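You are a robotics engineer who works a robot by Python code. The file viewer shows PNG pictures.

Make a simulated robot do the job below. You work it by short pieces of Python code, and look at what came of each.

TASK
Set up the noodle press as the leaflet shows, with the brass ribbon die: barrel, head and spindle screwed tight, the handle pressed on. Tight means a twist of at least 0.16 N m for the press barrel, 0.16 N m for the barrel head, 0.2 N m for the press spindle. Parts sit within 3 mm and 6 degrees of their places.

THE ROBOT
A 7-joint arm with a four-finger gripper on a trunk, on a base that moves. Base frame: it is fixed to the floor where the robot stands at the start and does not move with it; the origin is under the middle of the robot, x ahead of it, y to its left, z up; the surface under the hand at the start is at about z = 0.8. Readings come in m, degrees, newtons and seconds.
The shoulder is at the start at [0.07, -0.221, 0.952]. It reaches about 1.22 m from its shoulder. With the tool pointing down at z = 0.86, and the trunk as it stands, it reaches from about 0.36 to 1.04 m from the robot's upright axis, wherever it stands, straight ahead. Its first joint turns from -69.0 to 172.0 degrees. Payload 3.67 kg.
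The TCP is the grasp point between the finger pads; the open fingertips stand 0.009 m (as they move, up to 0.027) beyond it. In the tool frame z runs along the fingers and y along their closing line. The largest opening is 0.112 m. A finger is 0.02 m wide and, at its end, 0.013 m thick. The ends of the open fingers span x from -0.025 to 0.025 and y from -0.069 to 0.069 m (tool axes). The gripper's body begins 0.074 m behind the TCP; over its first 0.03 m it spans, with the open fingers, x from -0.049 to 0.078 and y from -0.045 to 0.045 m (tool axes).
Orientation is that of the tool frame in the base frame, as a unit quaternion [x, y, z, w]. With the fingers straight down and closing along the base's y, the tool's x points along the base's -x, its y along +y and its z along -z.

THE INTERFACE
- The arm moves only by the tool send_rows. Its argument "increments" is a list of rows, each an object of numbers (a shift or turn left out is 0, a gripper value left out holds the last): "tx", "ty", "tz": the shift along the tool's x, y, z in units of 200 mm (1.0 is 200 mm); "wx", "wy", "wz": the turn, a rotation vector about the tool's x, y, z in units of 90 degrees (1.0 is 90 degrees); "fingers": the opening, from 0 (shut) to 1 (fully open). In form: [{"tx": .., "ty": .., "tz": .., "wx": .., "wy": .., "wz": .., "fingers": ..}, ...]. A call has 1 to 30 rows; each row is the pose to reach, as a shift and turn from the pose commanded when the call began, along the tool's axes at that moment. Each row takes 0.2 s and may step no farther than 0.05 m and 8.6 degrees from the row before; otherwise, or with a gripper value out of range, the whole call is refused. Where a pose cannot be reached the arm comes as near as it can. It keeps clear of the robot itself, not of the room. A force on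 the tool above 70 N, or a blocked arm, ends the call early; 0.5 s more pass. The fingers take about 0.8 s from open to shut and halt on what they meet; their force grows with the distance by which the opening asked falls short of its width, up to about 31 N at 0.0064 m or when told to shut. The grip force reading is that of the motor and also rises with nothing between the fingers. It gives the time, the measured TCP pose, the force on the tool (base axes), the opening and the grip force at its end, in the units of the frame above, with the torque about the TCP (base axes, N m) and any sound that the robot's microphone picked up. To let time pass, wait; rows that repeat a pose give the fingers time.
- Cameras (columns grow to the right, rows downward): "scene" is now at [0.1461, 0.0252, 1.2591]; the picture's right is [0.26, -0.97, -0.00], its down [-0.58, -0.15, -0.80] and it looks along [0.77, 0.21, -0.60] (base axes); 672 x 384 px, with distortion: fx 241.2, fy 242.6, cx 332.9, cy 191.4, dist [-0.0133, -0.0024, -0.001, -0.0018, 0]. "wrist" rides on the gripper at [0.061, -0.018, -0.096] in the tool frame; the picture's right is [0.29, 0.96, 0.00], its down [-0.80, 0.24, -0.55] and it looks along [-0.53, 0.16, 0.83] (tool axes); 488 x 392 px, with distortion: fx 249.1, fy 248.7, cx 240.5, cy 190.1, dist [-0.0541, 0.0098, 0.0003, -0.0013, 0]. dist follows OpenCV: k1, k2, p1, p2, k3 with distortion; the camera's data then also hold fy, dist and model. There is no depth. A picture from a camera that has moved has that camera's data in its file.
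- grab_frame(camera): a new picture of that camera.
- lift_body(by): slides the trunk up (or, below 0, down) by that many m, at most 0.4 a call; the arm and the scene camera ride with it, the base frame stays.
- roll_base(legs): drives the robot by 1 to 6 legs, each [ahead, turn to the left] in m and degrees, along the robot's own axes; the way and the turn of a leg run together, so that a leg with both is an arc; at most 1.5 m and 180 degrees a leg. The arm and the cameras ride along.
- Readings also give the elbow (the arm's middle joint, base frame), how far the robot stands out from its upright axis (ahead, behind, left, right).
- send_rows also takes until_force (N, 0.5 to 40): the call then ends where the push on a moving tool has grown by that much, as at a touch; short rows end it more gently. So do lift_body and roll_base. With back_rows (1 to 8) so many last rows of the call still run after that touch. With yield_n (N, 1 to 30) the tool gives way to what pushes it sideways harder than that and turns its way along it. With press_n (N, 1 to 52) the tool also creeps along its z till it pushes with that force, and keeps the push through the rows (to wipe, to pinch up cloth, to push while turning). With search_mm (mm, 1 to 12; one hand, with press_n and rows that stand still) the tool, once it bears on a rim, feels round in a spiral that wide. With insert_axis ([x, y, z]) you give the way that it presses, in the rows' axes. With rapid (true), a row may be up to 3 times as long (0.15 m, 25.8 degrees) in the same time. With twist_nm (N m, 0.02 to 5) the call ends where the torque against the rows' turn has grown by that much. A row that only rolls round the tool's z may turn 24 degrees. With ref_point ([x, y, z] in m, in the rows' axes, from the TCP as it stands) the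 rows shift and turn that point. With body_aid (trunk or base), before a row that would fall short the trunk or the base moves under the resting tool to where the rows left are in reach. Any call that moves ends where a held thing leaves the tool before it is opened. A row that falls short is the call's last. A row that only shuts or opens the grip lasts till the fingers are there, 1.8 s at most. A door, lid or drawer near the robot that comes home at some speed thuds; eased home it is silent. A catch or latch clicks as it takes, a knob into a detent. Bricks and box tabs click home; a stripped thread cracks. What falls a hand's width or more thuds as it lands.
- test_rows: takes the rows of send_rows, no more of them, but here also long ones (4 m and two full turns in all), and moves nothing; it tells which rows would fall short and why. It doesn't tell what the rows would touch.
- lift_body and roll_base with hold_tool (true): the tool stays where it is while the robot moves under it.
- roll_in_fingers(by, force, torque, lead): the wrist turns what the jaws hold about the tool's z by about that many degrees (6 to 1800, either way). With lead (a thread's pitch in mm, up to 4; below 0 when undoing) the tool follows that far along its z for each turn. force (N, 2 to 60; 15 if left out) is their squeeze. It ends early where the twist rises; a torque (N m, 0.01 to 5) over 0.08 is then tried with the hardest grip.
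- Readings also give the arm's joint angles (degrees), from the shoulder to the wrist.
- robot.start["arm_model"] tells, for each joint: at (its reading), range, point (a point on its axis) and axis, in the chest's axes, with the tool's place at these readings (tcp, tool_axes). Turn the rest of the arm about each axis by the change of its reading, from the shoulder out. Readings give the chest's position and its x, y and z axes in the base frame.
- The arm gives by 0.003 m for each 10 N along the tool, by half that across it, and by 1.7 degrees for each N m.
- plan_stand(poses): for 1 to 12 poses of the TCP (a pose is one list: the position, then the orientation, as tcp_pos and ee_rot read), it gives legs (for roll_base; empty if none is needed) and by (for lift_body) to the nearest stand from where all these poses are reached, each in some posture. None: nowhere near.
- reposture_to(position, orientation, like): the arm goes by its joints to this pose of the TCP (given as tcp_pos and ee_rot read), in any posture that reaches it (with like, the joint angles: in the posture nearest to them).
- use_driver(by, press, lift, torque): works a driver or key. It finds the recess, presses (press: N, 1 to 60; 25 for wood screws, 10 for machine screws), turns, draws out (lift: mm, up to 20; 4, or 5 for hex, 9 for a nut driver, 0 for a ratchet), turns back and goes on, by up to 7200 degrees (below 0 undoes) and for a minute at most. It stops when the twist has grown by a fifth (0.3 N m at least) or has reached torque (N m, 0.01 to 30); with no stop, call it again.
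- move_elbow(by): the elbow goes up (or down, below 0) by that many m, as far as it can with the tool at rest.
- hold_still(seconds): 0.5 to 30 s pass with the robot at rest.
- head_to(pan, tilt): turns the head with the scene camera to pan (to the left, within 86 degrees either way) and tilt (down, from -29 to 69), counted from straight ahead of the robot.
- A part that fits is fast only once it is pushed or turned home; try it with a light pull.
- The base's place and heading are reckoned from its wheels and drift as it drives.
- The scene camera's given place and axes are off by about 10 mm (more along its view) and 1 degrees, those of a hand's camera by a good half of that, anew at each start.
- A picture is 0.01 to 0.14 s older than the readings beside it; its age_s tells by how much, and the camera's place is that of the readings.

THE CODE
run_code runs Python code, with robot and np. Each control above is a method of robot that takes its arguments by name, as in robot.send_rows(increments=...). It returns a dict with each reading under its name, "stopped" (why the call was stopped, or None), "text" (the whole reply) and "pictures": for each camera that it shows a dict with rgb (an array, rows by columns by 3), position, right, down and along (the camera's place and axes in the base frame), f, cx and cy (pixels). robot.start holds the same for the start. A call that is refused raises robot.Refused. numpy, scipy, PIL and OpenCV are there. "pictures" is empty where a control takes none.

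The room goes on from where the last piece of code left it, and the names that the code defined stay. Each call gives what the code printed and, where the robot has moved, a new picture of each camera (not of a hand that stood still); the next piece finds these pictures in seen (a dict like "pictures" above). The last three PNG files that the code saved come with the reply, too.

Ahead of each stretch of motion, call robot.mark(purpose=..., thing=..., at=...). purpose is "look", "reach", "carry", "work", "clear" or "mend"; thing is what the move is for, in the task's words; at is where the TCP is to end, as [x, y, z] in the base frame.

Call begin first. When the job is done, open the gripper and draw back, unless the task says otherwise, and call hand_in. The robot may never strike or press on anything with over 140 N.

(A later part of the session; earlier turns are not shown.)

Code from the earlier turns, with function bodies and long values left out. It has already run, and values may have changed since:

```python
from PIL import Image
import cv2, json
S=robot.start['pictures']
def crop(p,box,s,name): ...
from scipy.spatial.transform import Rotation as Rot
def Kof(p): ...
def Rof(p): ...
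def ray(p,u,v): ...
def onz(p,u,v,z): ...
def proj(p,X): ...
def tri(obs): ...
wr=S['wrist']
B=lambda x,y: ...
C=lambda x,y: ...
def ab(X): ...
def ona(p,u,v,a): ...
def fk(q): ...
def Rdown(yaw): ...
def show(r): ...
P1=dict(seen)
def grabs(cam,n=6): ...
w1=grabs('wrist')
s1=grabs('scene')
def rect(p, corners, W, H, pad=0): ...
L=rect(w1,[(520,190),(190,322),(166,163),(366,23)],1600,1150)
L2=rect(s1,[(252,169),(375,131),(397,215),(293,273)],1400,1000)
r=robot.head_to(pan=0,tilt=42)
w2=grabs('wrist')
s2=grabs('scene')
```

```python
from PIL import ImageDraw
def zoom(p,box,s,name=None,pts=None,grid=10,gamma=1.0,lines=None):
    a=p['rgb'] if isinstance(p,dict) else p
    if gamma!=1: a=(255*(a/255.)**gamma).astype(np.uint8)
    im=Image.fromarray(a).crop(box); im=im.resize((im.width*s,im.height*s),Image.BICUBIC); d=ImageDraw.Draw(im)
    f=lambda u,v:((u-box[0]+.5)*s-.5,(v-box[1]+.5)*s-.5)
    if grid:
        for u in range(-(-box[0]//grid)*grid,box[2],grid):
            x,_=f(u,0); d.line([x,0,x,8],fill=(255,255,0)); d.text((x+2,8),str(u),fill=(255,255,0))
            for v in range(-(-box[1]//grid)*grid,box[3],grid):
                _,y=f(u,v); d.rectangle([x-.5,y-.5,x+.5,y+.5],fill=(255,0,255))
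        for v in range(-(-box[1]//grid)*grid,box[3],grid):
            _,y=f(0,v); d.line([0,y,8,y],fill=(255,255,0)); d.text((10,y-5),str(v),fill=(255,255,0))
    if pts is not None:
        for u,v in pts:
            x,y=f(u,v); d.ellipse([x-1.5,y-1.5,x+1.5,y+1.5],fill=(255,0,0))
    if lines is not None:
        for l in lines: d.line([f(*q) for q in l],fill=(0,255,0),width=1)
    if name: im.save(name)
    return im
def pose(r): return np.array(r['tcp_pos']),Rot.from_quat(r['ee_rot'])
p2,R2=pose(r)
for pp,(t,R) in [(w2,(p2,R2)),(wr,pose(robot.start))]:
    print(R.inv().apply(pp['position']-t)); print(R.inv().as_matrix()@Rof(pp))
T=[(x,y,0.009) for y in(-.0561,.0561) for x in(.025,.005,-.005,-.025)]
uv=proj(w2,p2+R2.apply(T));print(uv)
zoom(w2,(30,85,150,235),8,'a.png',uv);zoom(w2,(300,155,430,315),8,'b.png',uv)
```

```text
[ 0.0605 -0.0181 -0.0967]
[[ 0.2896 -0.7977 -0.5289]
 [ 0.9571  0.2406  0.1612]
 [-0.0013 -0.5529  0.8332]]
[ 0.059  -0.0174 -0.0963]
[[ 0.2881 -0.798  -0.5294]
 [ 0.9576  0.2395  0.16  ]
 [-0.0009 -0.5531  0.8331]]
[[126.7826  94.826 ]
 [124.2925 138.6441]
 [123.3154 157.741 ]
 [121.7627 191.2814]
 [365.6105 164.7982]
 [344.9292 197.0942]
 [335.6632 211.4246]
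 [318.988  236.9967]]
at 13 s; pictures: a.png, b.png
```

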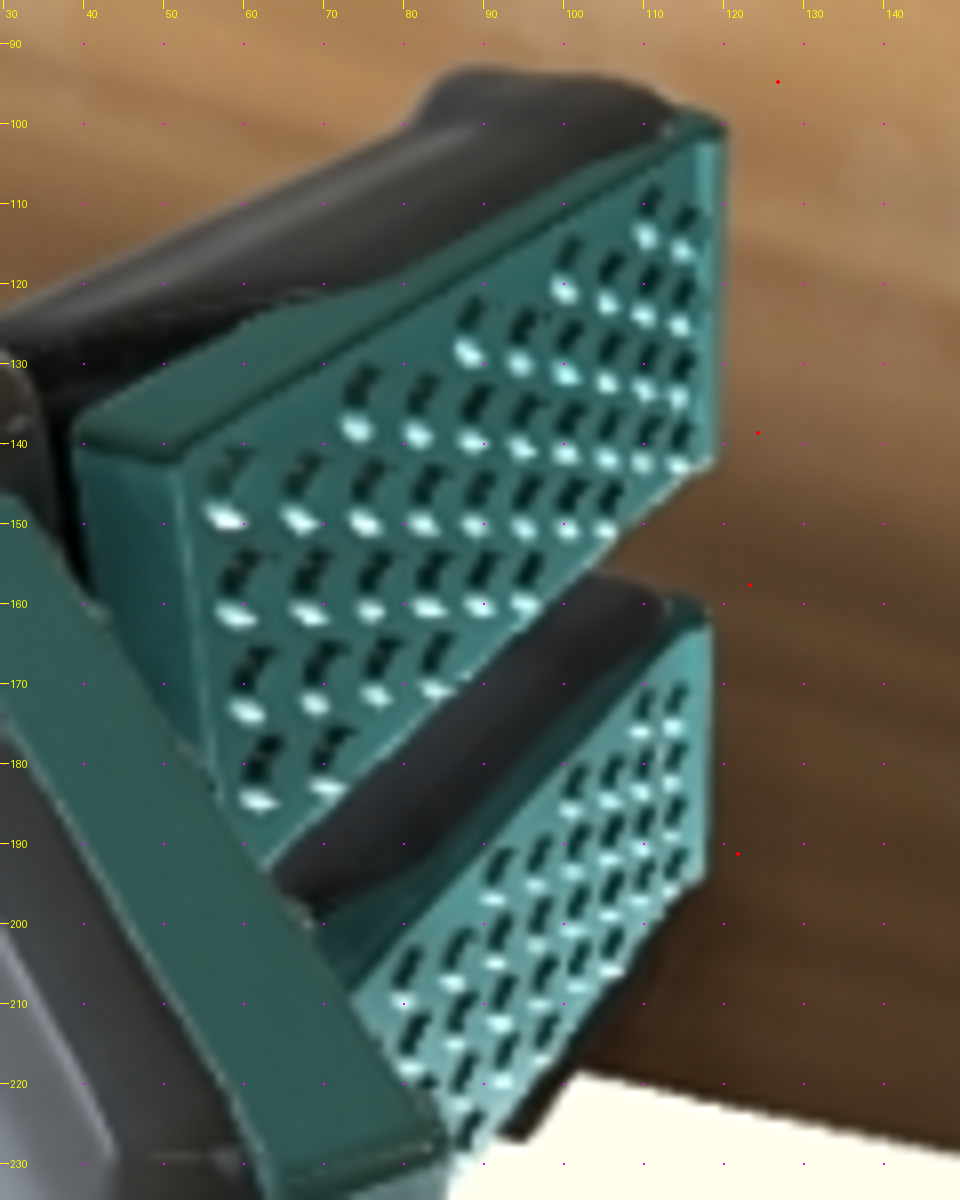

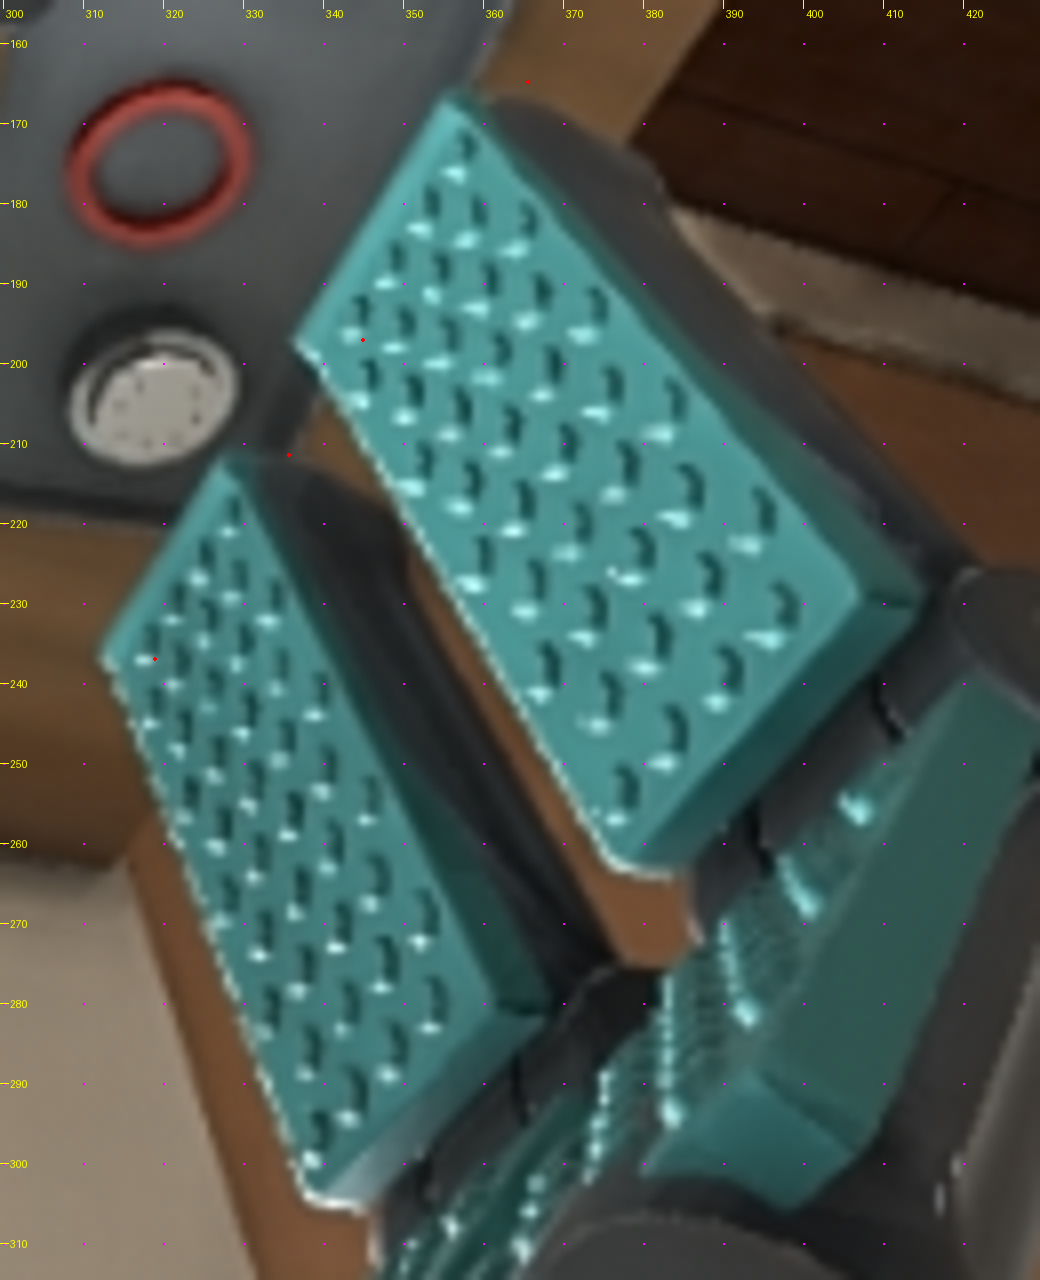

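```python
from scipy.optimize import least_squares
Kw=Kof(w2);Dw=np.array(w2['dist'],float)
c0=np.array([0.0605,-0.018,-0.0965]);Rc0=Rot.from_matrix(R2.inv().as_matrix()@Rof(w2))
fo=np.array([(120.0,101),(119,142.7),(118.3,162),(117.7,194.5),(355.5,167),(336.3,197.3),(327.3,212),(312,236.7),(51.7,142),(407,229),(375.5,261.5),(362,280.5),(338,303.5)])
def pj(c,Rc,X): return cv2.projectPoints(Rc.inv().apply(np.array(X,float)-c).reshape(-1,3),np.zeros(3),np.zeros(3),Kw,Dw)[0][:,0]
def fpts(g):
    xo,xi,y,zt,zb,yb=g
    return [(x,s*y,zt) for s in(-1,1) for x in(xo,xi,-xi,-xo)]+[(xo,-yb,zb)]+[(x,yb,zb) for x in(xo,xi,-xi,-xo)]
g0=np.array([.025,.005,.0561,.009,-.022,.0561])
def res(v):
    c=c0+v[:3];Rc=Rot.from_rotvec(v[3:6])*Rc0
    return np.r_[(pj(c,Rc,fpts(v[6:]))-fo).ravel()/0.5,v[:3]/0.004,v[3:6]/0.008,(v[6:]-g0)/[.001,.001,.0005,.001,.02,.0007]]
o=least_squares(res,np.r_[np.zeros(6),g0]);print(o.x[:3],np.degrees(o.x[3:6]),o.x[6:]);print(o.fun[:26]*.5)
print(np.sqrt(np.diag(np.linalg.inv(o.jac.T@o.jac))))
CAM=[c0+o.x[:3],Rot.from_rotvec(o.x[3:6])*Rc0]
def fixcam(p,t=None,R=None):
    q=dict(p)
    if t is not None: q['t']=np.array(t);q['R']=R
    M=(q['R']*CAM[1]).as_matrix()
    q['position']=q['t']+q['R'].apply(CAM[0]);q['right'],q['down'],q['along']=M.T
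    return q
W2=fixcam(w2,p2,R2);W0=fixcam(wr,*pose(robot.start))
zoom(w2,(160,55,370,225),6,'a.png')
```

```text
[0.0035 0.0019 0.0001] [-0.6376 -0.492   0.2614] [ 0.0244  0.0053  0.0555  0.009  -0.0341  0.0573]
[ 0.2417  0.4794 -0.1806 -0.2521 -0.0601  0.3935 -0.2171 -0.7745 -0.0324  0.0255  0.3042  0.0532 -0.1324  0.3896 -0.0149 -0.3065  0.0822  0.0274  0.1335
 -0.9282  0.5359  1.3769 -0.8531 -1.2336  0.0992  0.7884]
[0.0006 0.0005 0.0012 0.0029 0.0036 0.0021 0.0002 0.0001 0.0004 0.001  0.001  0.0004]
at 13 s; pictures: a.png
```

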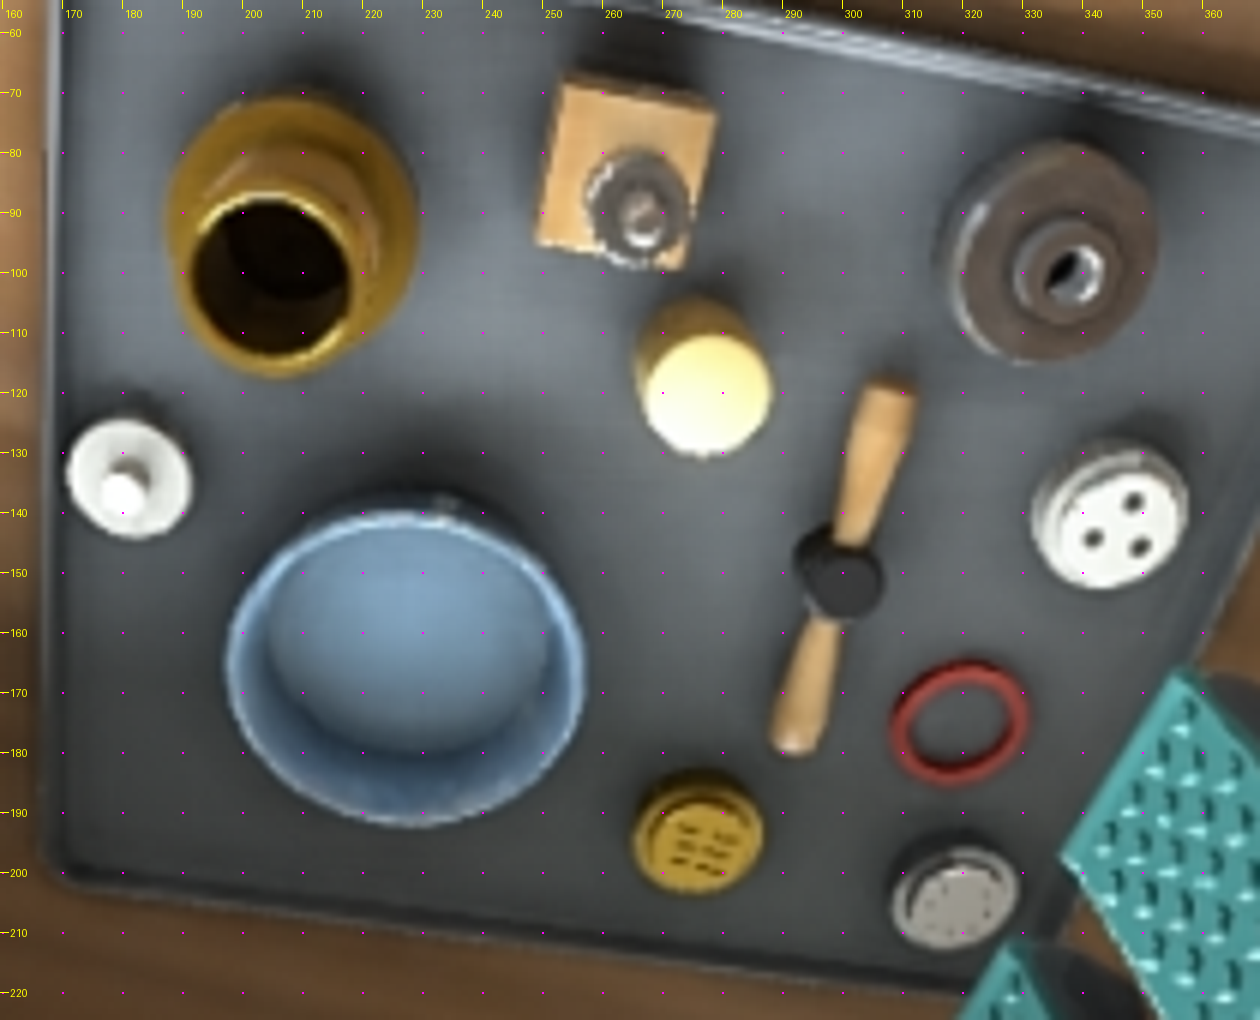

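```python
A2=lambda x,y:(120+(x+.5)/6-.5,100+(y+.5)/6-.5)
H=52.8;eu=np.array([np.cos(np.radians(H)),np.sin(np.radians(H)),0]);ev=np.array([-eu[1],eu[0],0]);ez=np.array([0,0,1.])
obs=dict(barrel=((204.7,100.6),(312,792),(1215,585)),spindle=((266.5,92.5),(503,600),(1040,628)),head=((338.7,100),(822,252),(797,718)),dough=((277.5,120.5),(620,563),(985,627)),hub=((300.3,151.5),(832,542),(882,588)),ring=((319.3,175.2),(1010,510),(787,557)),die=((276.3,195.3),(868,742),(930,466)),piston=((180,137),(318,872),(1283,548)),bowl=((227.3,166),None,(1114,497)))
for n,(a,b,c) in obs.items():
    X,e=tri([(W2,*a),(s2,*A2(*c))]);print(n,'w2+s2',X,e,end=' | ')
    if b: print('w2+w0',*tri([(W2,*a),(W0,*C(*b))]),end='')
    print()
def circ(p,pts,z):
    X=np.array([onz(p,u,v,z)[:2] for u,v in pts]);A=np.c_[2*X,np.ones(len(X))];s=np.linalg.lstsq(A,(X**2).sum(1),rcond=None)[0]
    R=np.sqrt(s[2]+s[:2]@s[:2]);return s[:2],R,np.std(np.linalg.norm(X-s[:2],axis=1))
print('ring',circ(W2,[(308,176),(320,164.8),(331,173),(318,185.3)],0.803))
print('die',circ(W2,[(265.2,195),(286.7,194),(275.5,203.5)],0.812))
print('dough',circ(W2,[(267,121),(288.2,120),(277.5,110.5),(277,130.7)],0.838))
print('barrel in',circ(W2,[(191.5,100),(218,101),(204,87.7),(205,113.7)],0.877))
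print('barrel flange',circ(W2,[(187.3,92),(229,92),(224,106)],0.822))
print('piston',circ(W2,[(170.7,133),(191.5,135),(180,124.3),(182,144.2)],0.81))
print('bowl',circ(W2,[(197.3,165),(257,166),(226,139.7),(228,192.3)],0.835))
print('head',circ(W2,[(318.5,100),(352.7,94),(337,80),(332,115)],0.826))
```

```text
barrel w2+s2 [0.7522 0.1898 0.873 ] [0.001, 0.001] | w2+w0 [0.7503 0.1896 0.8774] [0.0002, 0.0002]
spindle w2+s2 [0.664 0.209 0.881] [0.0008, 0.0008] | w2+w0 [0.6635 0.208  0.8867] [0.0001, 0.0001]
head w2+s2 [0.5563 0.2719 0.8344] [0.0019, 0.0019] | w2+w0 [0.5558 0.2722 0.8366] [0.0005, 0.0005]
dough w2+s2 [0.6599 0.2699 0.836 ] [0.0015, 0.0015] | w2+w0 [0.6589 0.2697 0.8387] [0.0002, 0.0002]
hub w2+s2 [0.6356 0.3491 0.8184] [0.0018, 0.0018] | w2+w0 [0.6343 0.3469 0.826 ] [0.0007, 0.0007]
ring w2+s2 [0.6087 0.4265 0.8006] [0.0017, 0.0017] | w2+w0 [0.6075 0.4256 0.8047] [0.0005, 0.0005]
die w2+s2 [0.7066 0.4309 0.8181] [0.0019, 0.0019] | w2+w0 [0.7051 0.4304 0.8209] [0.0, 0.0]
piston w2+s2 [0.836  0.2445 0.8132] [0.0016, 0.0016] | w2+w0 [0.8318 0.242  0.8214] [0.0008, 0.0008]
bowl w2+s2 [0.773  0.3232 0.8312] [0.0011, 0.0011] | 
ring (array([0.6075, 0.4267]), np.float64(0.02457475525652327), np.float64(0.0005069812090884267))
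die (array([0.7062, 0.4358]), np.float64(0.02309401430742368), np.float64(7.807463429992239e-16))
dough (array([0.6587, 0.2706]), np.float64(0.01762557855370548), np.float64(0.00019379108489665342))
barrel in (array([0.7506, 0.1901]), np.float64(0.01888729519932666), np.float64(0.0002848857262144368))
barrel flange (array([0.7509, 0.1894]), np.float64(0.03409012761815942), np.float64(4.986825238782121e-15))
piston (array([0.8314, 0.2424]), np.float64(0.01923719274395906), np.float64(0.00015805759247787107))
bowl (array([0.7727, 0.3253]), np.float64(0.056233566425268285), np.float64(0.00013982638371789617))
head (array([0.5568, 0.2714]), np.float64(0.028457148420577155), np.float64(9.232564982769902e-05))
at 13 s; pictures: none, as the robot has not moved
```

```python
ST=dict(r=r,g=1.0);LOG=[]
def cur(): return pose(ST['r'])
def yawof(R): 
    x=-R.apply([1,0,0]);return np.degrees(np.arctan2(x[1],x[0]))
def torow(p0,R0,p,R,g=None):
    d=R0.inv().apply(p-p0)/0.2;w=(R0.inv()*R).as_rotvec()/(np.pi/2)
    row=dict(tx=d[0],ty=d[1],tz=d[2],wx=w[0],wy=w[1],wz=w[2])
    if g is not None: row['fingers']=float(np.clip(g,0,1))
    return {k:float(v) for k,v in row.items()}
def path(wps,step=0.04,dstep=7.5,blend=0.05,minrows=2):
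    # wps: list of (pos,R,g or None); rounded corners, eased ends
    p0,R0=cur();P=[p0]+[np.array(w[0],float) for w in wps];Rs=[R0];G=[ST['g']]
    for w in wps:
        Rs.append(w[1] if w[1] is not None else Rs[-1]);G.append(w[2] if len(w)>2 and w[2] is not None else G[-1])
    cost=[max(np.linalg.norm(P[i+1]-P[i])/step,np.degrees((Rs[i].inv()*Rs[i+1]).magnitude())/dstep,1e-3) for i in range(len(wps))]
    cs=np.r_[0,np.cumsum(cost)]
    def lin(s):
        i=min(np.searchsorted(cs,s,side='right')-1,len(cost)-1);f=(s-cs[i])/cost[i]
        return P[i]+f*(P[i+1]-P[i]),Rs[i]*Rot.from_rotvec(f*(Rs[i].inv()*Rs[i+1]).as_rotvec()),G[i]+f*(G[i+1]-G[i])
    def at(s):
        p,R,g=lin(s)
        for i in range(1,len(wps)):
            h=min(blend/step,cost[i-1]/2,cost[i]/2)
            if abs(s-cs[i])<h:
                f=(s-cs[i]+h)/(2*h);a=lin(cs[i]-h)[0];b=lin(cs[i]+h)[0]
                p=(1-f)**2*a+2*f*(1-f)*P[i]+f*f*b
        return p,R,g
    n=max(minrows,int(np.ceil(cs[-1]+1.5)))
    while True:
        v=np.ones(n)
        if n>=3: v[0]=.55;v[-1]=.35
        if n>=5: v[-2]=.75
        if cs[-1]/v.sum()<=1.0: break
        n+=1
    ss=np.cumsum(v)/v.sum()*cs[-1]
    return [at(min(s,cs[-1])) for s in ss]
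def send(pts,test=True,grip=True,**kw):
    p0,R0=cur();rows=[torow(p0,R0,p,R,g if (grip and abs(g-ST['g'])>1e-6) else None) for p,R,g in pts]
    if test:
        t=robot.test_rows(increments=rows)['text']
        if test=='only': print(len(rows),t);return
        ST['test']=t
    r=robot.send_rows(increments=rows,**kw);ST['r']=r
    if grip: ST['g']=pts[-1][2]
    brief(r);return r
def brief(r):
    p,R=pose(r);z=R.apply([0,0,1])
    print('t',r['t'],'p',p,'yaw %.1f'%yawof(R),'zax',z.round(3),'F',r['contact_force'],'T',r['torque'],'w',r['grip_width'],'gf',r['grip_force'],'\n  q',r['joint angles'],'elb',r['elbow'],'stop:',r['stopped'])
    known=('t:','tcp_pos','ee_rot','contact_force','torque','grip_','joint angles','elbow','trunk travel','robot x','stands out','chest','head pan')
    for l in r['text'].split('\n'):
        if l.strip() and not l.startswith(known): print('  >>',l)
def go(wps,step=0.04,dstep=7.5,blend=0.05,minrows=2,**kw): return send(path(wps,step,dstep,blend,minrows),**kw)
def look(n=4):
    p=grabs('wrist',n);q=fixcam(p,*cur());q['w']=ST['r']['grip_width'];LOG.append(q);return q
WD=lambda w:w/0.112
die=np.array([0.7052,0.4305,0.82])
go([(die+[0,0,0.075],Rdown(H),WD(0.07))],test='only')
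```

```text
11 every row is in reach
at 13 s; pictures: scene, wrist
```

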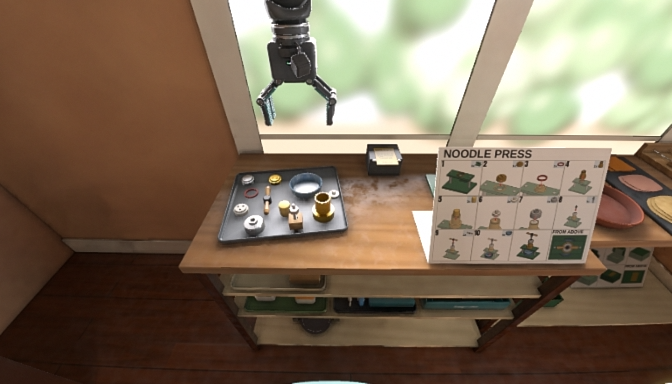

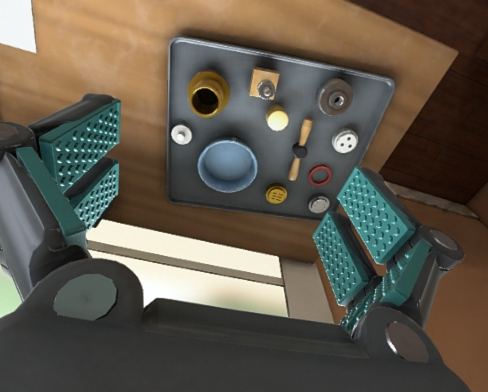

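```python
robot.mark(purpose="reach",thing="brass ribbon die",at=[0.7052,0.4305,0.83])
r=go([(die+[0,0,0.065],Rdown(H),WD(0.07))])
W3=look();print(proj(W3,die))
u,v=proj(W3,die)[0].astype(int)
zoom(W3,(u-60,v-55,u+60,v+55),9,'a.png',[proj(W3,die)[0]],gamma=.7)
zoom(W3,(0,0,488,392),3,'b.png',grid=20)
```

```text
t 17.1 p [0.7038 0.4293 0.886 ] yaw 53.0 zax [ 0.001 -0.002 -1.   ] F [0.5, 0.1, 0.4] T [0.02, 0.02, -0.01] w 0.0693 gf 0.1 
  q [123.1, -16.3, 31.3, 65.1, -20.5, -60.2, 41.1] elb [0.7209, -0.0042, 1.3164] stop: None
  >> joints allow a turn about the tool's z of: [30.0, -230.0]
[[233.0966 139.1839]]
at 17 s; pictures: scene, wrist, a.png, b.png
```

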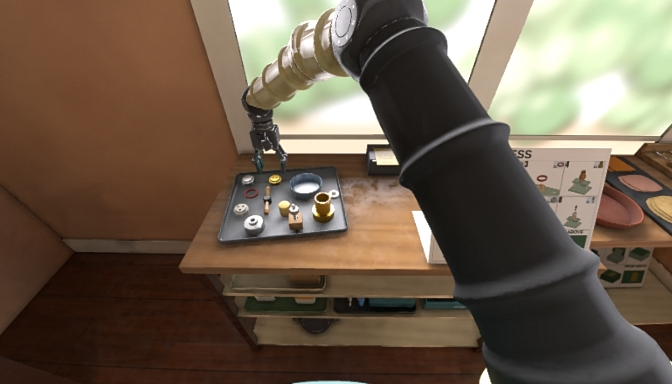

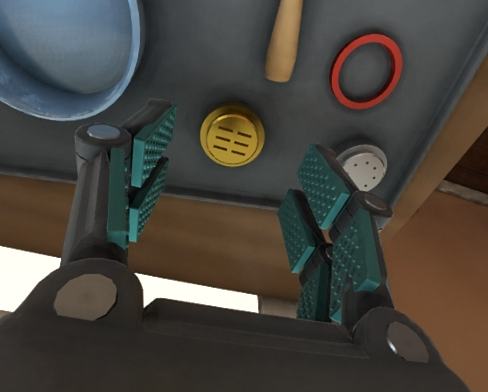

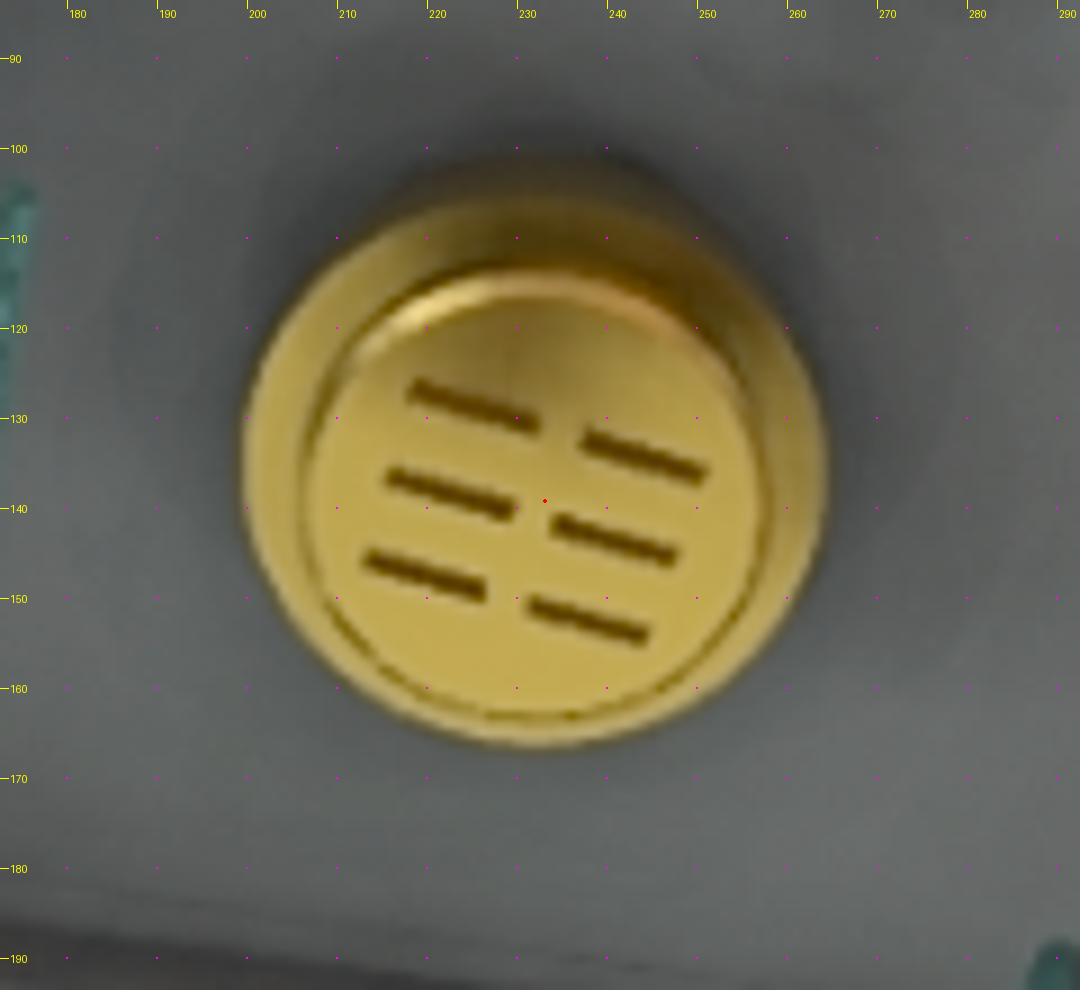

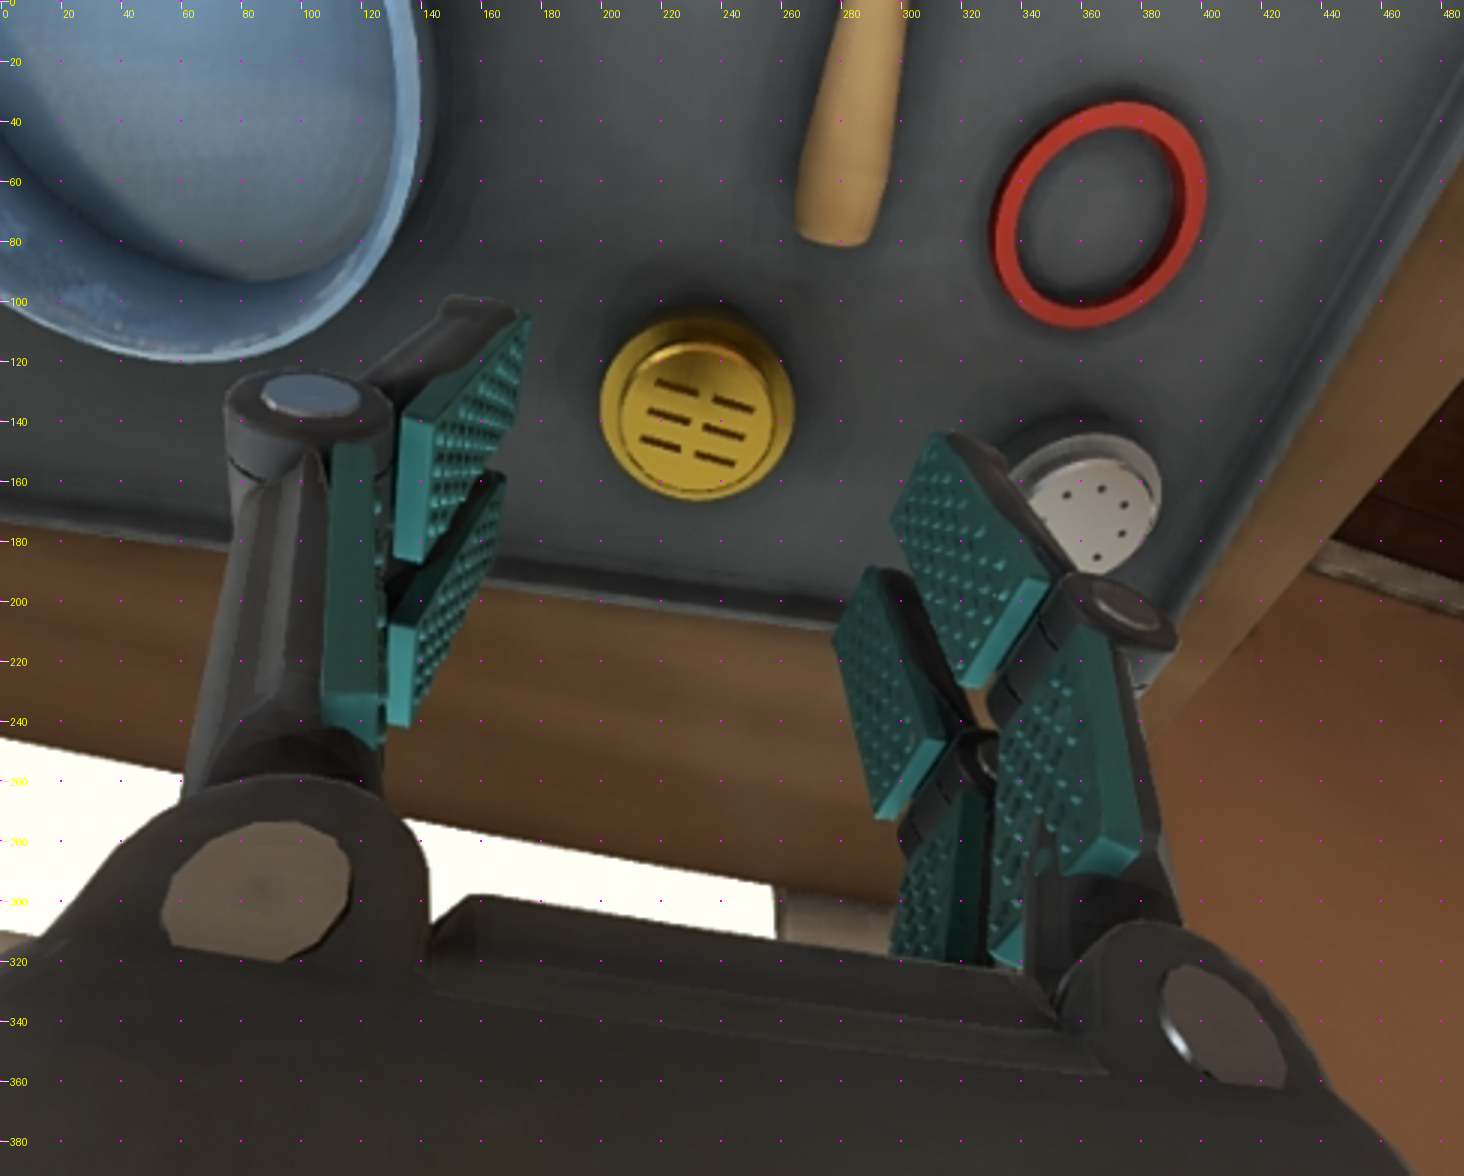

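```python
from scipy.ndimage import map_coordinates, gaussian_filter
def cpts(c,r,ang): 
    a=np.radians(ang);return np.c_[c[0]+r*np.cos(a),c[1]+r*np.sin(a),np.full(len(a),c[2])]
def edges(p,c,r,ang=None,sr=3,thr=4,chan=None,sign=0):
    ang=np.arange(0,360,6.) if ang is None else np.array(ang,float)
    a=proj(p,cpts(c,r,ang));t=proj(p,cpts(c,r,ang+.5))-a;t/=np.linalg.norm(t,axis=1)[:,None];n=np.c_[t[:,1],-t[:,0]]
    o=proj(p,cpts(c,r*1.01,ang))-a;n*=np.sign((o*n).sum(1))[:,None]
    im=p['rgb'].astype(float)
    if chan is not None: im=(im@np.array(chan,float))[...,None]
    s=np.arange(-sr,sr+.01,.1);out=[]
    for ai,ni,ti in zip(a,n,t):
        if not(3<ai[0]<im.shape[1]-4 and 3<ai[1]<im.shape[0]-4): continue
        def smp(ss): return np.mean([[map_coordinates(im[...,k],[ai[1]+ss*ni[1]+j*ti[1],ai[0]+ss*ni[0]+j*ti[0]],order=1) for k in range(im.shape[2])] for j in(-1,0,1)],0)
        d=smp(s+.7)-smp(s-.7);g=np.linalg.norm(d,axis=0) if not sign else sign*d.mean(0)
        k=g.argmax()
        if g[k]>thr and 0<k<len(s)-1:
            m=(g>.75*g[k])&(abs(s-s[k])<1.2);out.append(ai+ni*np.average(s[m],weights=g[m]-.7*g[k]))
    return np.array(out)
def onzs(p,uv,z):
    n=cv2.undistortPoints(np.array(uv,float)[:,None],Kof(p),np.array(p['dist'],float))[:,0];d=np.c_[n,np.ones(len(n))]@Rof(p).T
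    o=np.array(p['position']);return o+d*((z-o[2])/d[:,2])[:,None]
def fitc(obs,c,r,fixz=False,fixr=False):
    def f(v):
        z=c[2] if fixz else v[2];rr=r if fixr else v[3];o=[]
        for p,uv in obs:
            X=onzs(p,uv,z);o.append((np.linalg.norm(X[:,:2]-v[:2],axis=1)-rr)/np.linalg.norm(X-p['position'],axis=1)*p['f'])
        return np.concatenate(o+[[(v[2]-c[2])*(1e3 if fixz else 1),(v[3]-r)*(1e3 if fixr else 1)]])
    o=least_squares(f,np.r_[c,r],loss='soft_l1',f_scale=.3,x_scale=.001);return o.x[:3],o.x[3],round(float(np.median(abs(o.fun))),2)
def cl(p,c,r,a0=0,a1=360): return proj(p,cpts(c,r,np.linspace(a0,a1,73)))
print(tri([(W2,276.3,195.3),(W3,231.6,140.8)]),tri([(W0,*C(868,742)),(W3,231.6,140.8)]))
e3=edges(W3,np.array([.7056,.4298,.816]),.023,chan=[1,1,-2],sign=-1)
for z in(.812,.814,.816):print(z,fitc([(W3,e3)],np.array([.7056,.4298,z]),.023,fixz=True))
print('boss',circ(W3,[(206.8,139),(256.7,140),(232,116.7),(232,162.5)],0.82))
rc=np.array([.6075,.426,.806])
o=[(p,edges(p,rc,.0242,chan=[2,-1,-1],sign=-1,sr=4)) for p in(W0,W2,W3)];print('ring out',fitc(o,rc,.0242),fitc(o[1:],rc,.0242))
o=[(p,edges(p,rc,.019,chan=[2,-1,-1],sign=1,sr=4)) for p in(W0,W2,W3)];print('ring in',fitc(o,rc,.019),fitc(o[1:],rc,.019))
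print('slot dir',[np.degrees(np.arctan2(*(onz(W3,*b,.82)-onz(W3,*a,.82))[[1,0]])) for a,b in [((217.8,126.8),(251,136.7)),((215.3,136.3),(247.7,145.6)),((212.8,145.5),(244.6,154.4))]])
def toolray(u,v):
    n=cv2.undistortPoints(np.array([[[u,v]]],float),Kw,Dw)[0,0];return CAM[0],CAM[1].apply([n[0],n[1],1])
def onx(u,v,x):
    o,d=toolray(u,v);return o+d*(x-o[0])/d[0]
for uv,x in [((176,104.5),.0244),((170.5,141),.0053),((168,159),-.0053),((311,144),.0244),((296,173),.0053),((289,188.5),-.0053),((277,212.5),-.0244)]: print(onx(*uv,x))
zoom(W3,(320,20,415,120),9,'a.png',gamma=.7)
crop(S['scene'],(215,170,275,230),16,'b.png')
crop(rect(w1,[(520,190),(190,322),(166,163),(366,23)],1600,1150),(350,180,1200,470),1.8,'c.png')
```

```text
(array([0.7057, 0.4305, 0.8212]), [0.0007, 0.0007]) (array([0.7061, 0.4315, 0.8199]), [0.0006, 0.0006])
0.812 (array([0.7069, 0.4322, 0.812 ]), np.float64(0.023397477174225727), 0.07)
0.814 (array([0.7066, 0.4315, 0.814 ]), np.float64(0.02312295384886252), 0.07)
0.816 (array([0.7063, 0.4307, 0.816 ]), np.float64(0.022848430523212584), 0.07)
boss (array([0.7065, 0.4313]), np.float64(0.017185176028990435), np.float64(0.00015152610921862806))
ring out (array([0.6082, 0.423 , 0.8073]), np.float64(0.023451662280025598), 0.21) (array([0.6085, 0.4227, 0.8081]), np.float64(0.02327803900832072), 0.18)
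ring in (array([0.6081, 0.4235, 0.807 ]), np.float64(0.018011181715153902), 0.52) (array([0.6097, 0.4218, 0.8112]), np.float64(0.018045623099143458), 0.46)
slot dir [np.float64(141.93245136417556), np.float64(142.15855779046345), np.float64(142.17598778449673)]
[ 0.0244 -0.0353  0.0246]
[ 0.0053 -0.0351  0.0238]
[-0.0053 -0.0349  0.0235]
[0.0244 0.0352 0.0234]
[0.0053 0.0353 0.0249]
[-0.0053  0.0353  0.0243]
[-0.0244  0.0353  0.0245]
at 17 s; pictures: a.png, b.png, c.png
```

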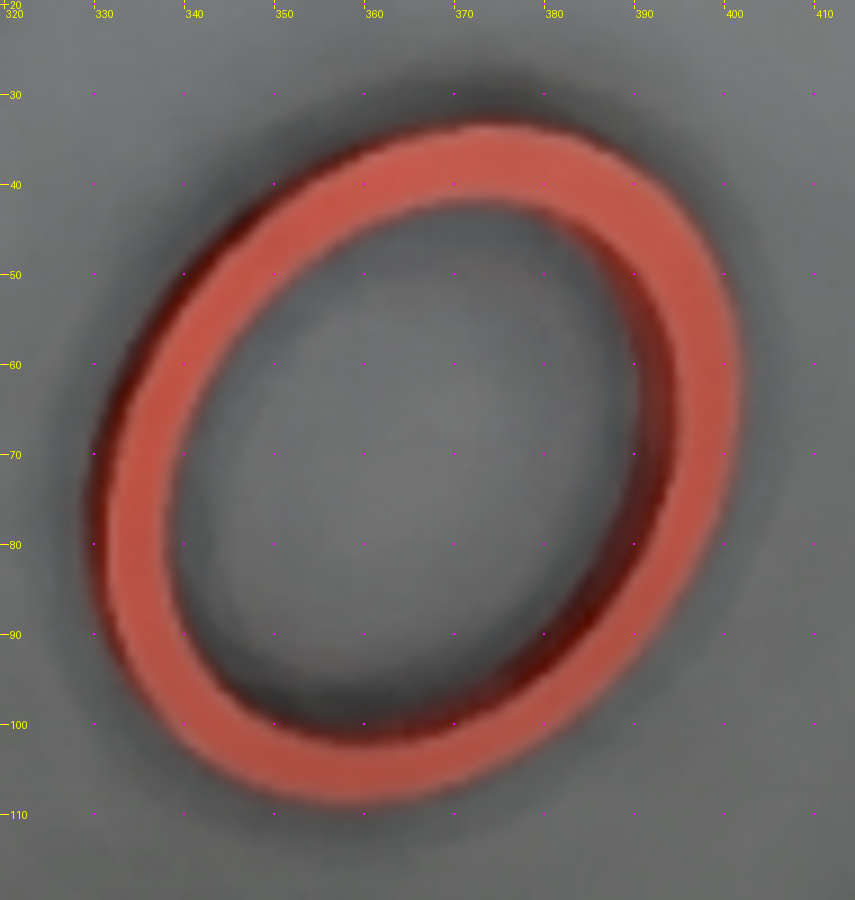

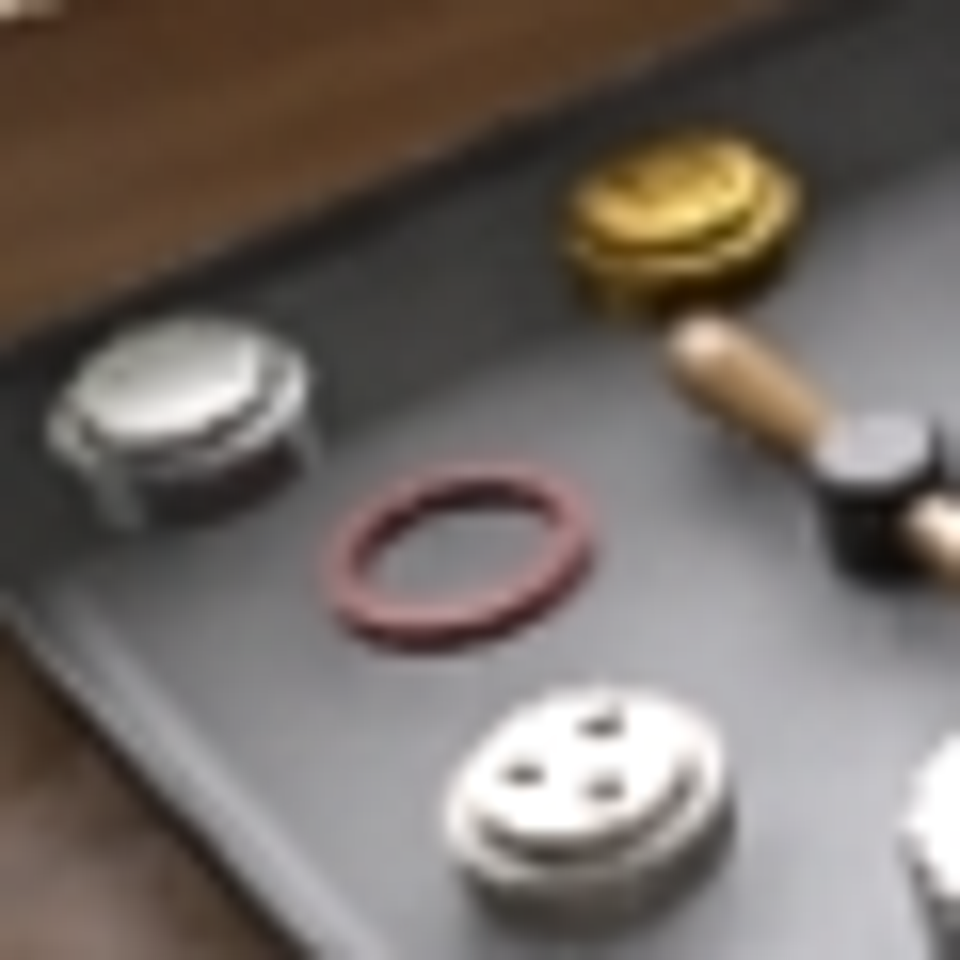

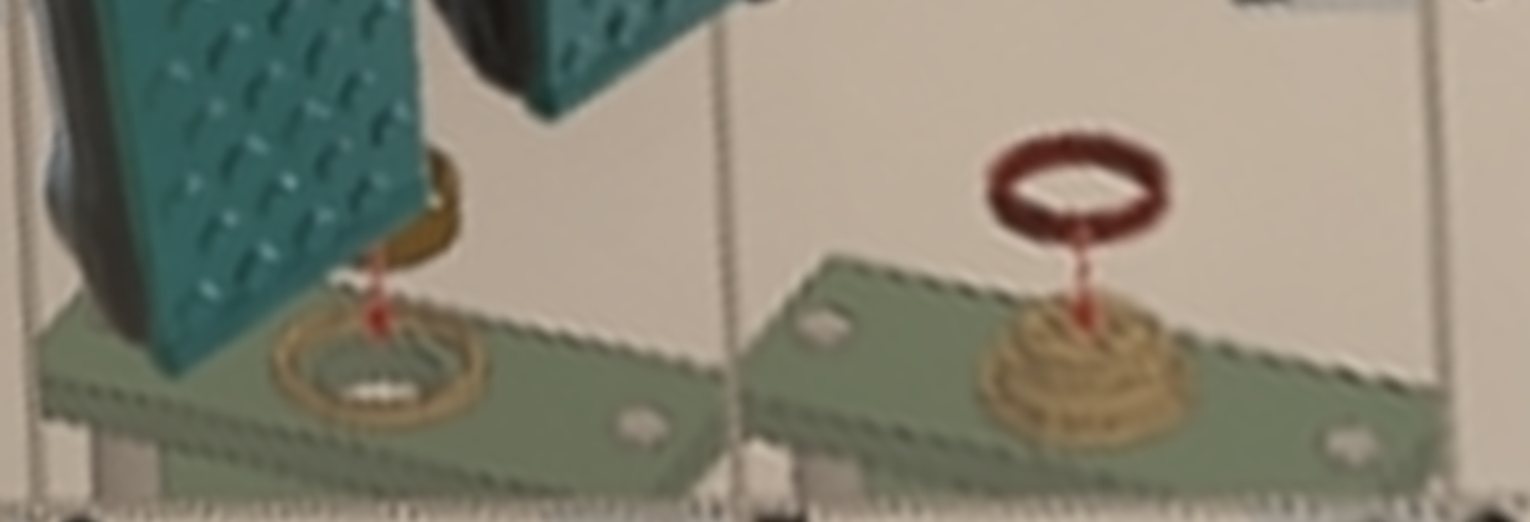

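```python
def tipz(w): return 0.027-0.05+np.sqrt(0.05**2-(w/2-0.018)**2)
def grip(w,n=1):
    r=robot.send_rows(increments=[dict(fingers=float(WD(w)))]*n);ST['r']=r;ST['g']=WD(w);brief(r);return r
r=go([([0.7063,0.4307,0.837],Rdown(H),WD(0.058))],step=0.02)
W4=look()
e=edges(W4,np.array([.7063,.4307,.816]),.0228,chan=[1,1,-2],sign=-1,sr=5)
print(fitc([(W3,e3),(W4,e)],np.array([.7063,.4307,.816]),.0228),fitc([(W4,e)],np.array([.7063,.4307,.816]),.0228,fixr=True))
zoom(W4,(150,90,330,260),6,'a.png',e,gamma=.7)
```

```text
t 18.9 p [0.7071 0.4327 0.8356] yaw 52.9 zax [ 0.004  0.002 -1.   ] F [0.8, 0.1, -0.1] T [-0.03, 0.04, 0.01] w 0.0583 gf 0.0 
  q [119.5, -16.4, 31.1, 64.7, -23.4, -57.5, 42.5] elb [0.7295, 0.0111, 1.287] stop: None
  >> joints allow a turn about the tool's z of: [50.0, -230.0]
(array([0.7073, 0.4323, 0.8117]), np.float64(0.02341644596715494), 0.22) (array([0.7068, 0.4307, 0.8147]), np.float64(0.0228), 0.07)
at 19 s; pictures: scene, wrist, a.png
```

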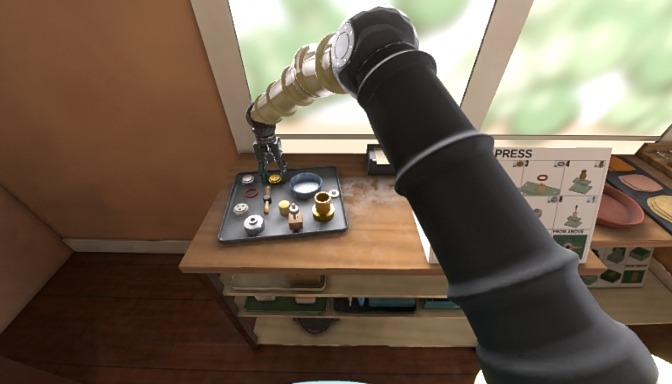

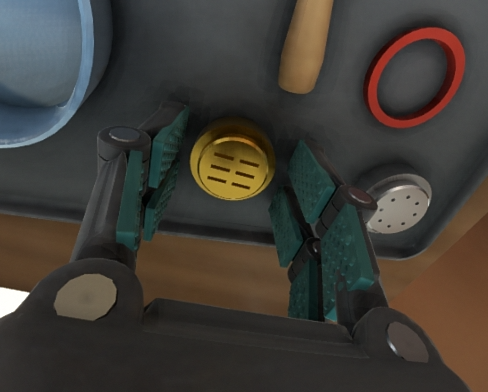

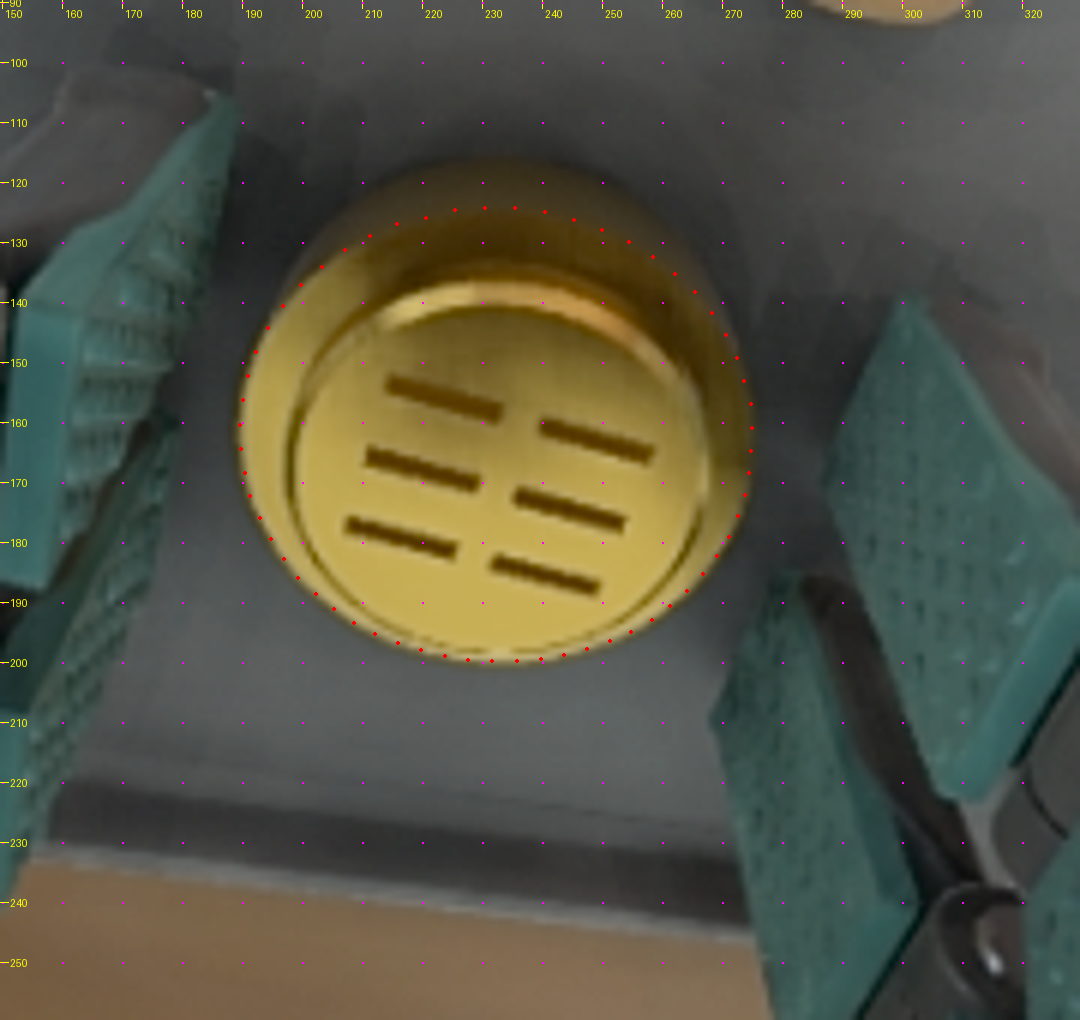

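```python
def camtool(p):
    R=Rot.from_matrix(Rof(p))*Rc0.inv();return np.array(p['position'])-R.apply(c0),R
for k in range(3):
    g=robot.grab_frame(camera='wrist');print(g.get('tcp_pos'),g['pictures']['wrist']['position'],camtool(g['pictures']['wrist'])[0],g['pictures']['wrist']['along'])
print(seen['wrist']['position'],camtool(seen['wrist'])[0], ST['r']['pictures']['wrist']['position'])
print(camtool(w2)[0],p2,camtool(wr)[0],robot.start['tcp_pos'])
print(g['text'])
r=ST['r'];print(r['chest position'],r['chest axes'],r['robot x, y, heading'])
print(np.array(r['chest position'])+np.array(r['chest axes']).T@fk(r['joint angles'])[0], np.array(r['chest position'])+np.array(r['chest axes'])@fk(r['joint angles'])[0])
c=fitc([(W4,e)],np.array([.7063,.4307,.816]),.0228,fixr=True)[0];print('die in tool',W4['R'].inv().apply(c-W4['t']))
```

```text
None [0.6843 0.373  0.932 ] [0.7072 0.4324 0.8358] [ 0.1969  0.5216 -0.8302]
None [0.6843 0.373  0.932 ] [0.7072 0.4324 0.8358] [ 0.1969  0.5216 -0.8302]
None [0.6843 0.373  0.932 ] [0.7072 0.4324 0.8358] [ 0.1969  0.5216 -0.8302]
Traceback (most recent call last):
  File "code14", line 6, in <module>
    print(seen['wrist']['position'],camtool(seen['wrist'])[0], ST['r']['pictures']['wrist']['position'])
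                                                               ~~~~~~~~~~~~~~~~~~~^^^^^^^^^
KeyError: 'wrist'
at 19 s; pictures: none, as the robot has not moved
```

```python
print(camtool(w2)[0],p2,camtool(wr)[0],robot.start['tcp_pos'])
print(g['text'])
r=ST['r'];print(r['chest position'],r['chest axes'],r['robot x, y, heading'])
print(np.array(r['chest position'])+np.array(r['chest axes']).T@fk(r['joint angles'])[0], np.array(r['chest position'])+np.array(r['chest axes'])@fk(r['joint angles'])[0])
c=fitc([(W4,e)],np.array([.7063,.4307,.816]),.0228,fixr=True)[0];print('die in tool',W4['R'].inv().apply(c-W4['t']))
```

```text
[0.6981 0.1793 1.1504] [0.698  0.1794 1.1502] [0.6328 0.0708 1.0302] [0.6312, 0.0703, 1.0304]
taken
[0.3725, -0.3659, 1.0705] [[0.6053, 0.796, -0.0002], [-0.796, 0.6053, 0.0], [0.0001, 0.0002, 1.0]] [0.3698, -0.3673, 52.8]
[0.7066 0.4325 0.8355] [ 1.0527 -0.9012  0.8358]
die in tool [ 0.0018 -0.0009  0.0209]
at 19 s; pictures: none, as the robot has not moved
```

```python
r=grip(0)
seat=np.array([1.2096,-0.0128,0.9])
tg=seat+0.035*eu+0.05*ev+[0,0,0.125]
p,_=cur()
robot.mark(purpose="carry",thing="brass ribbon die",at=[1.21,-0.013,0.93])
wps=[(p+[0,0,0.07],None),(p+[0,0,0.17]-0.15*ev,None),(tg,Rdown(H))]
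go(wps,test='only')
r=go(wps,step=0.045)
W5=look()
zoom(W5,(0,0,488,392),3,'a.png',grid=20,gamma=.8)
```

```text
t 20.0 p [0.7057 0.432  0.8358] yaw 52.9 zax [ 0.001  0.003 -1.   ] F [-1.5, 1.1, 0.1] T [-0.01, 0.02, 0.01] w 0.0441 gf 31.0 
  q [119.6, -16.3, 31.2, 64.9, -23.3, -57.3, 42.5] elb [0.7295, 0.0111, 1.287] stop: None
  >> mean force: [-0.57, -0.43, 0.69]
  >> joints allow a turn about the tool's z of: [50.0, -230.0]
20 every row is in reach
t 24.1 p [1.192  0.0456 1.0247] yaw 52.9 zax [ 0.001  0.003 -1.   ] F [-0.6, 0.8, -2.5] T [0.0, -0.02, -0.01] w 0.0441 gf 31.1 
  q [142.6, 29.7, 15.6, 83.8, -36.4, -66.1, 11.2] elb [0.9733, -0.3525, 1.4134] stop: None
  >> joints allow a turn about the tool's z of: [220.0, -200.0]
at 24 s; pictures: scene, wrist, a.png
```

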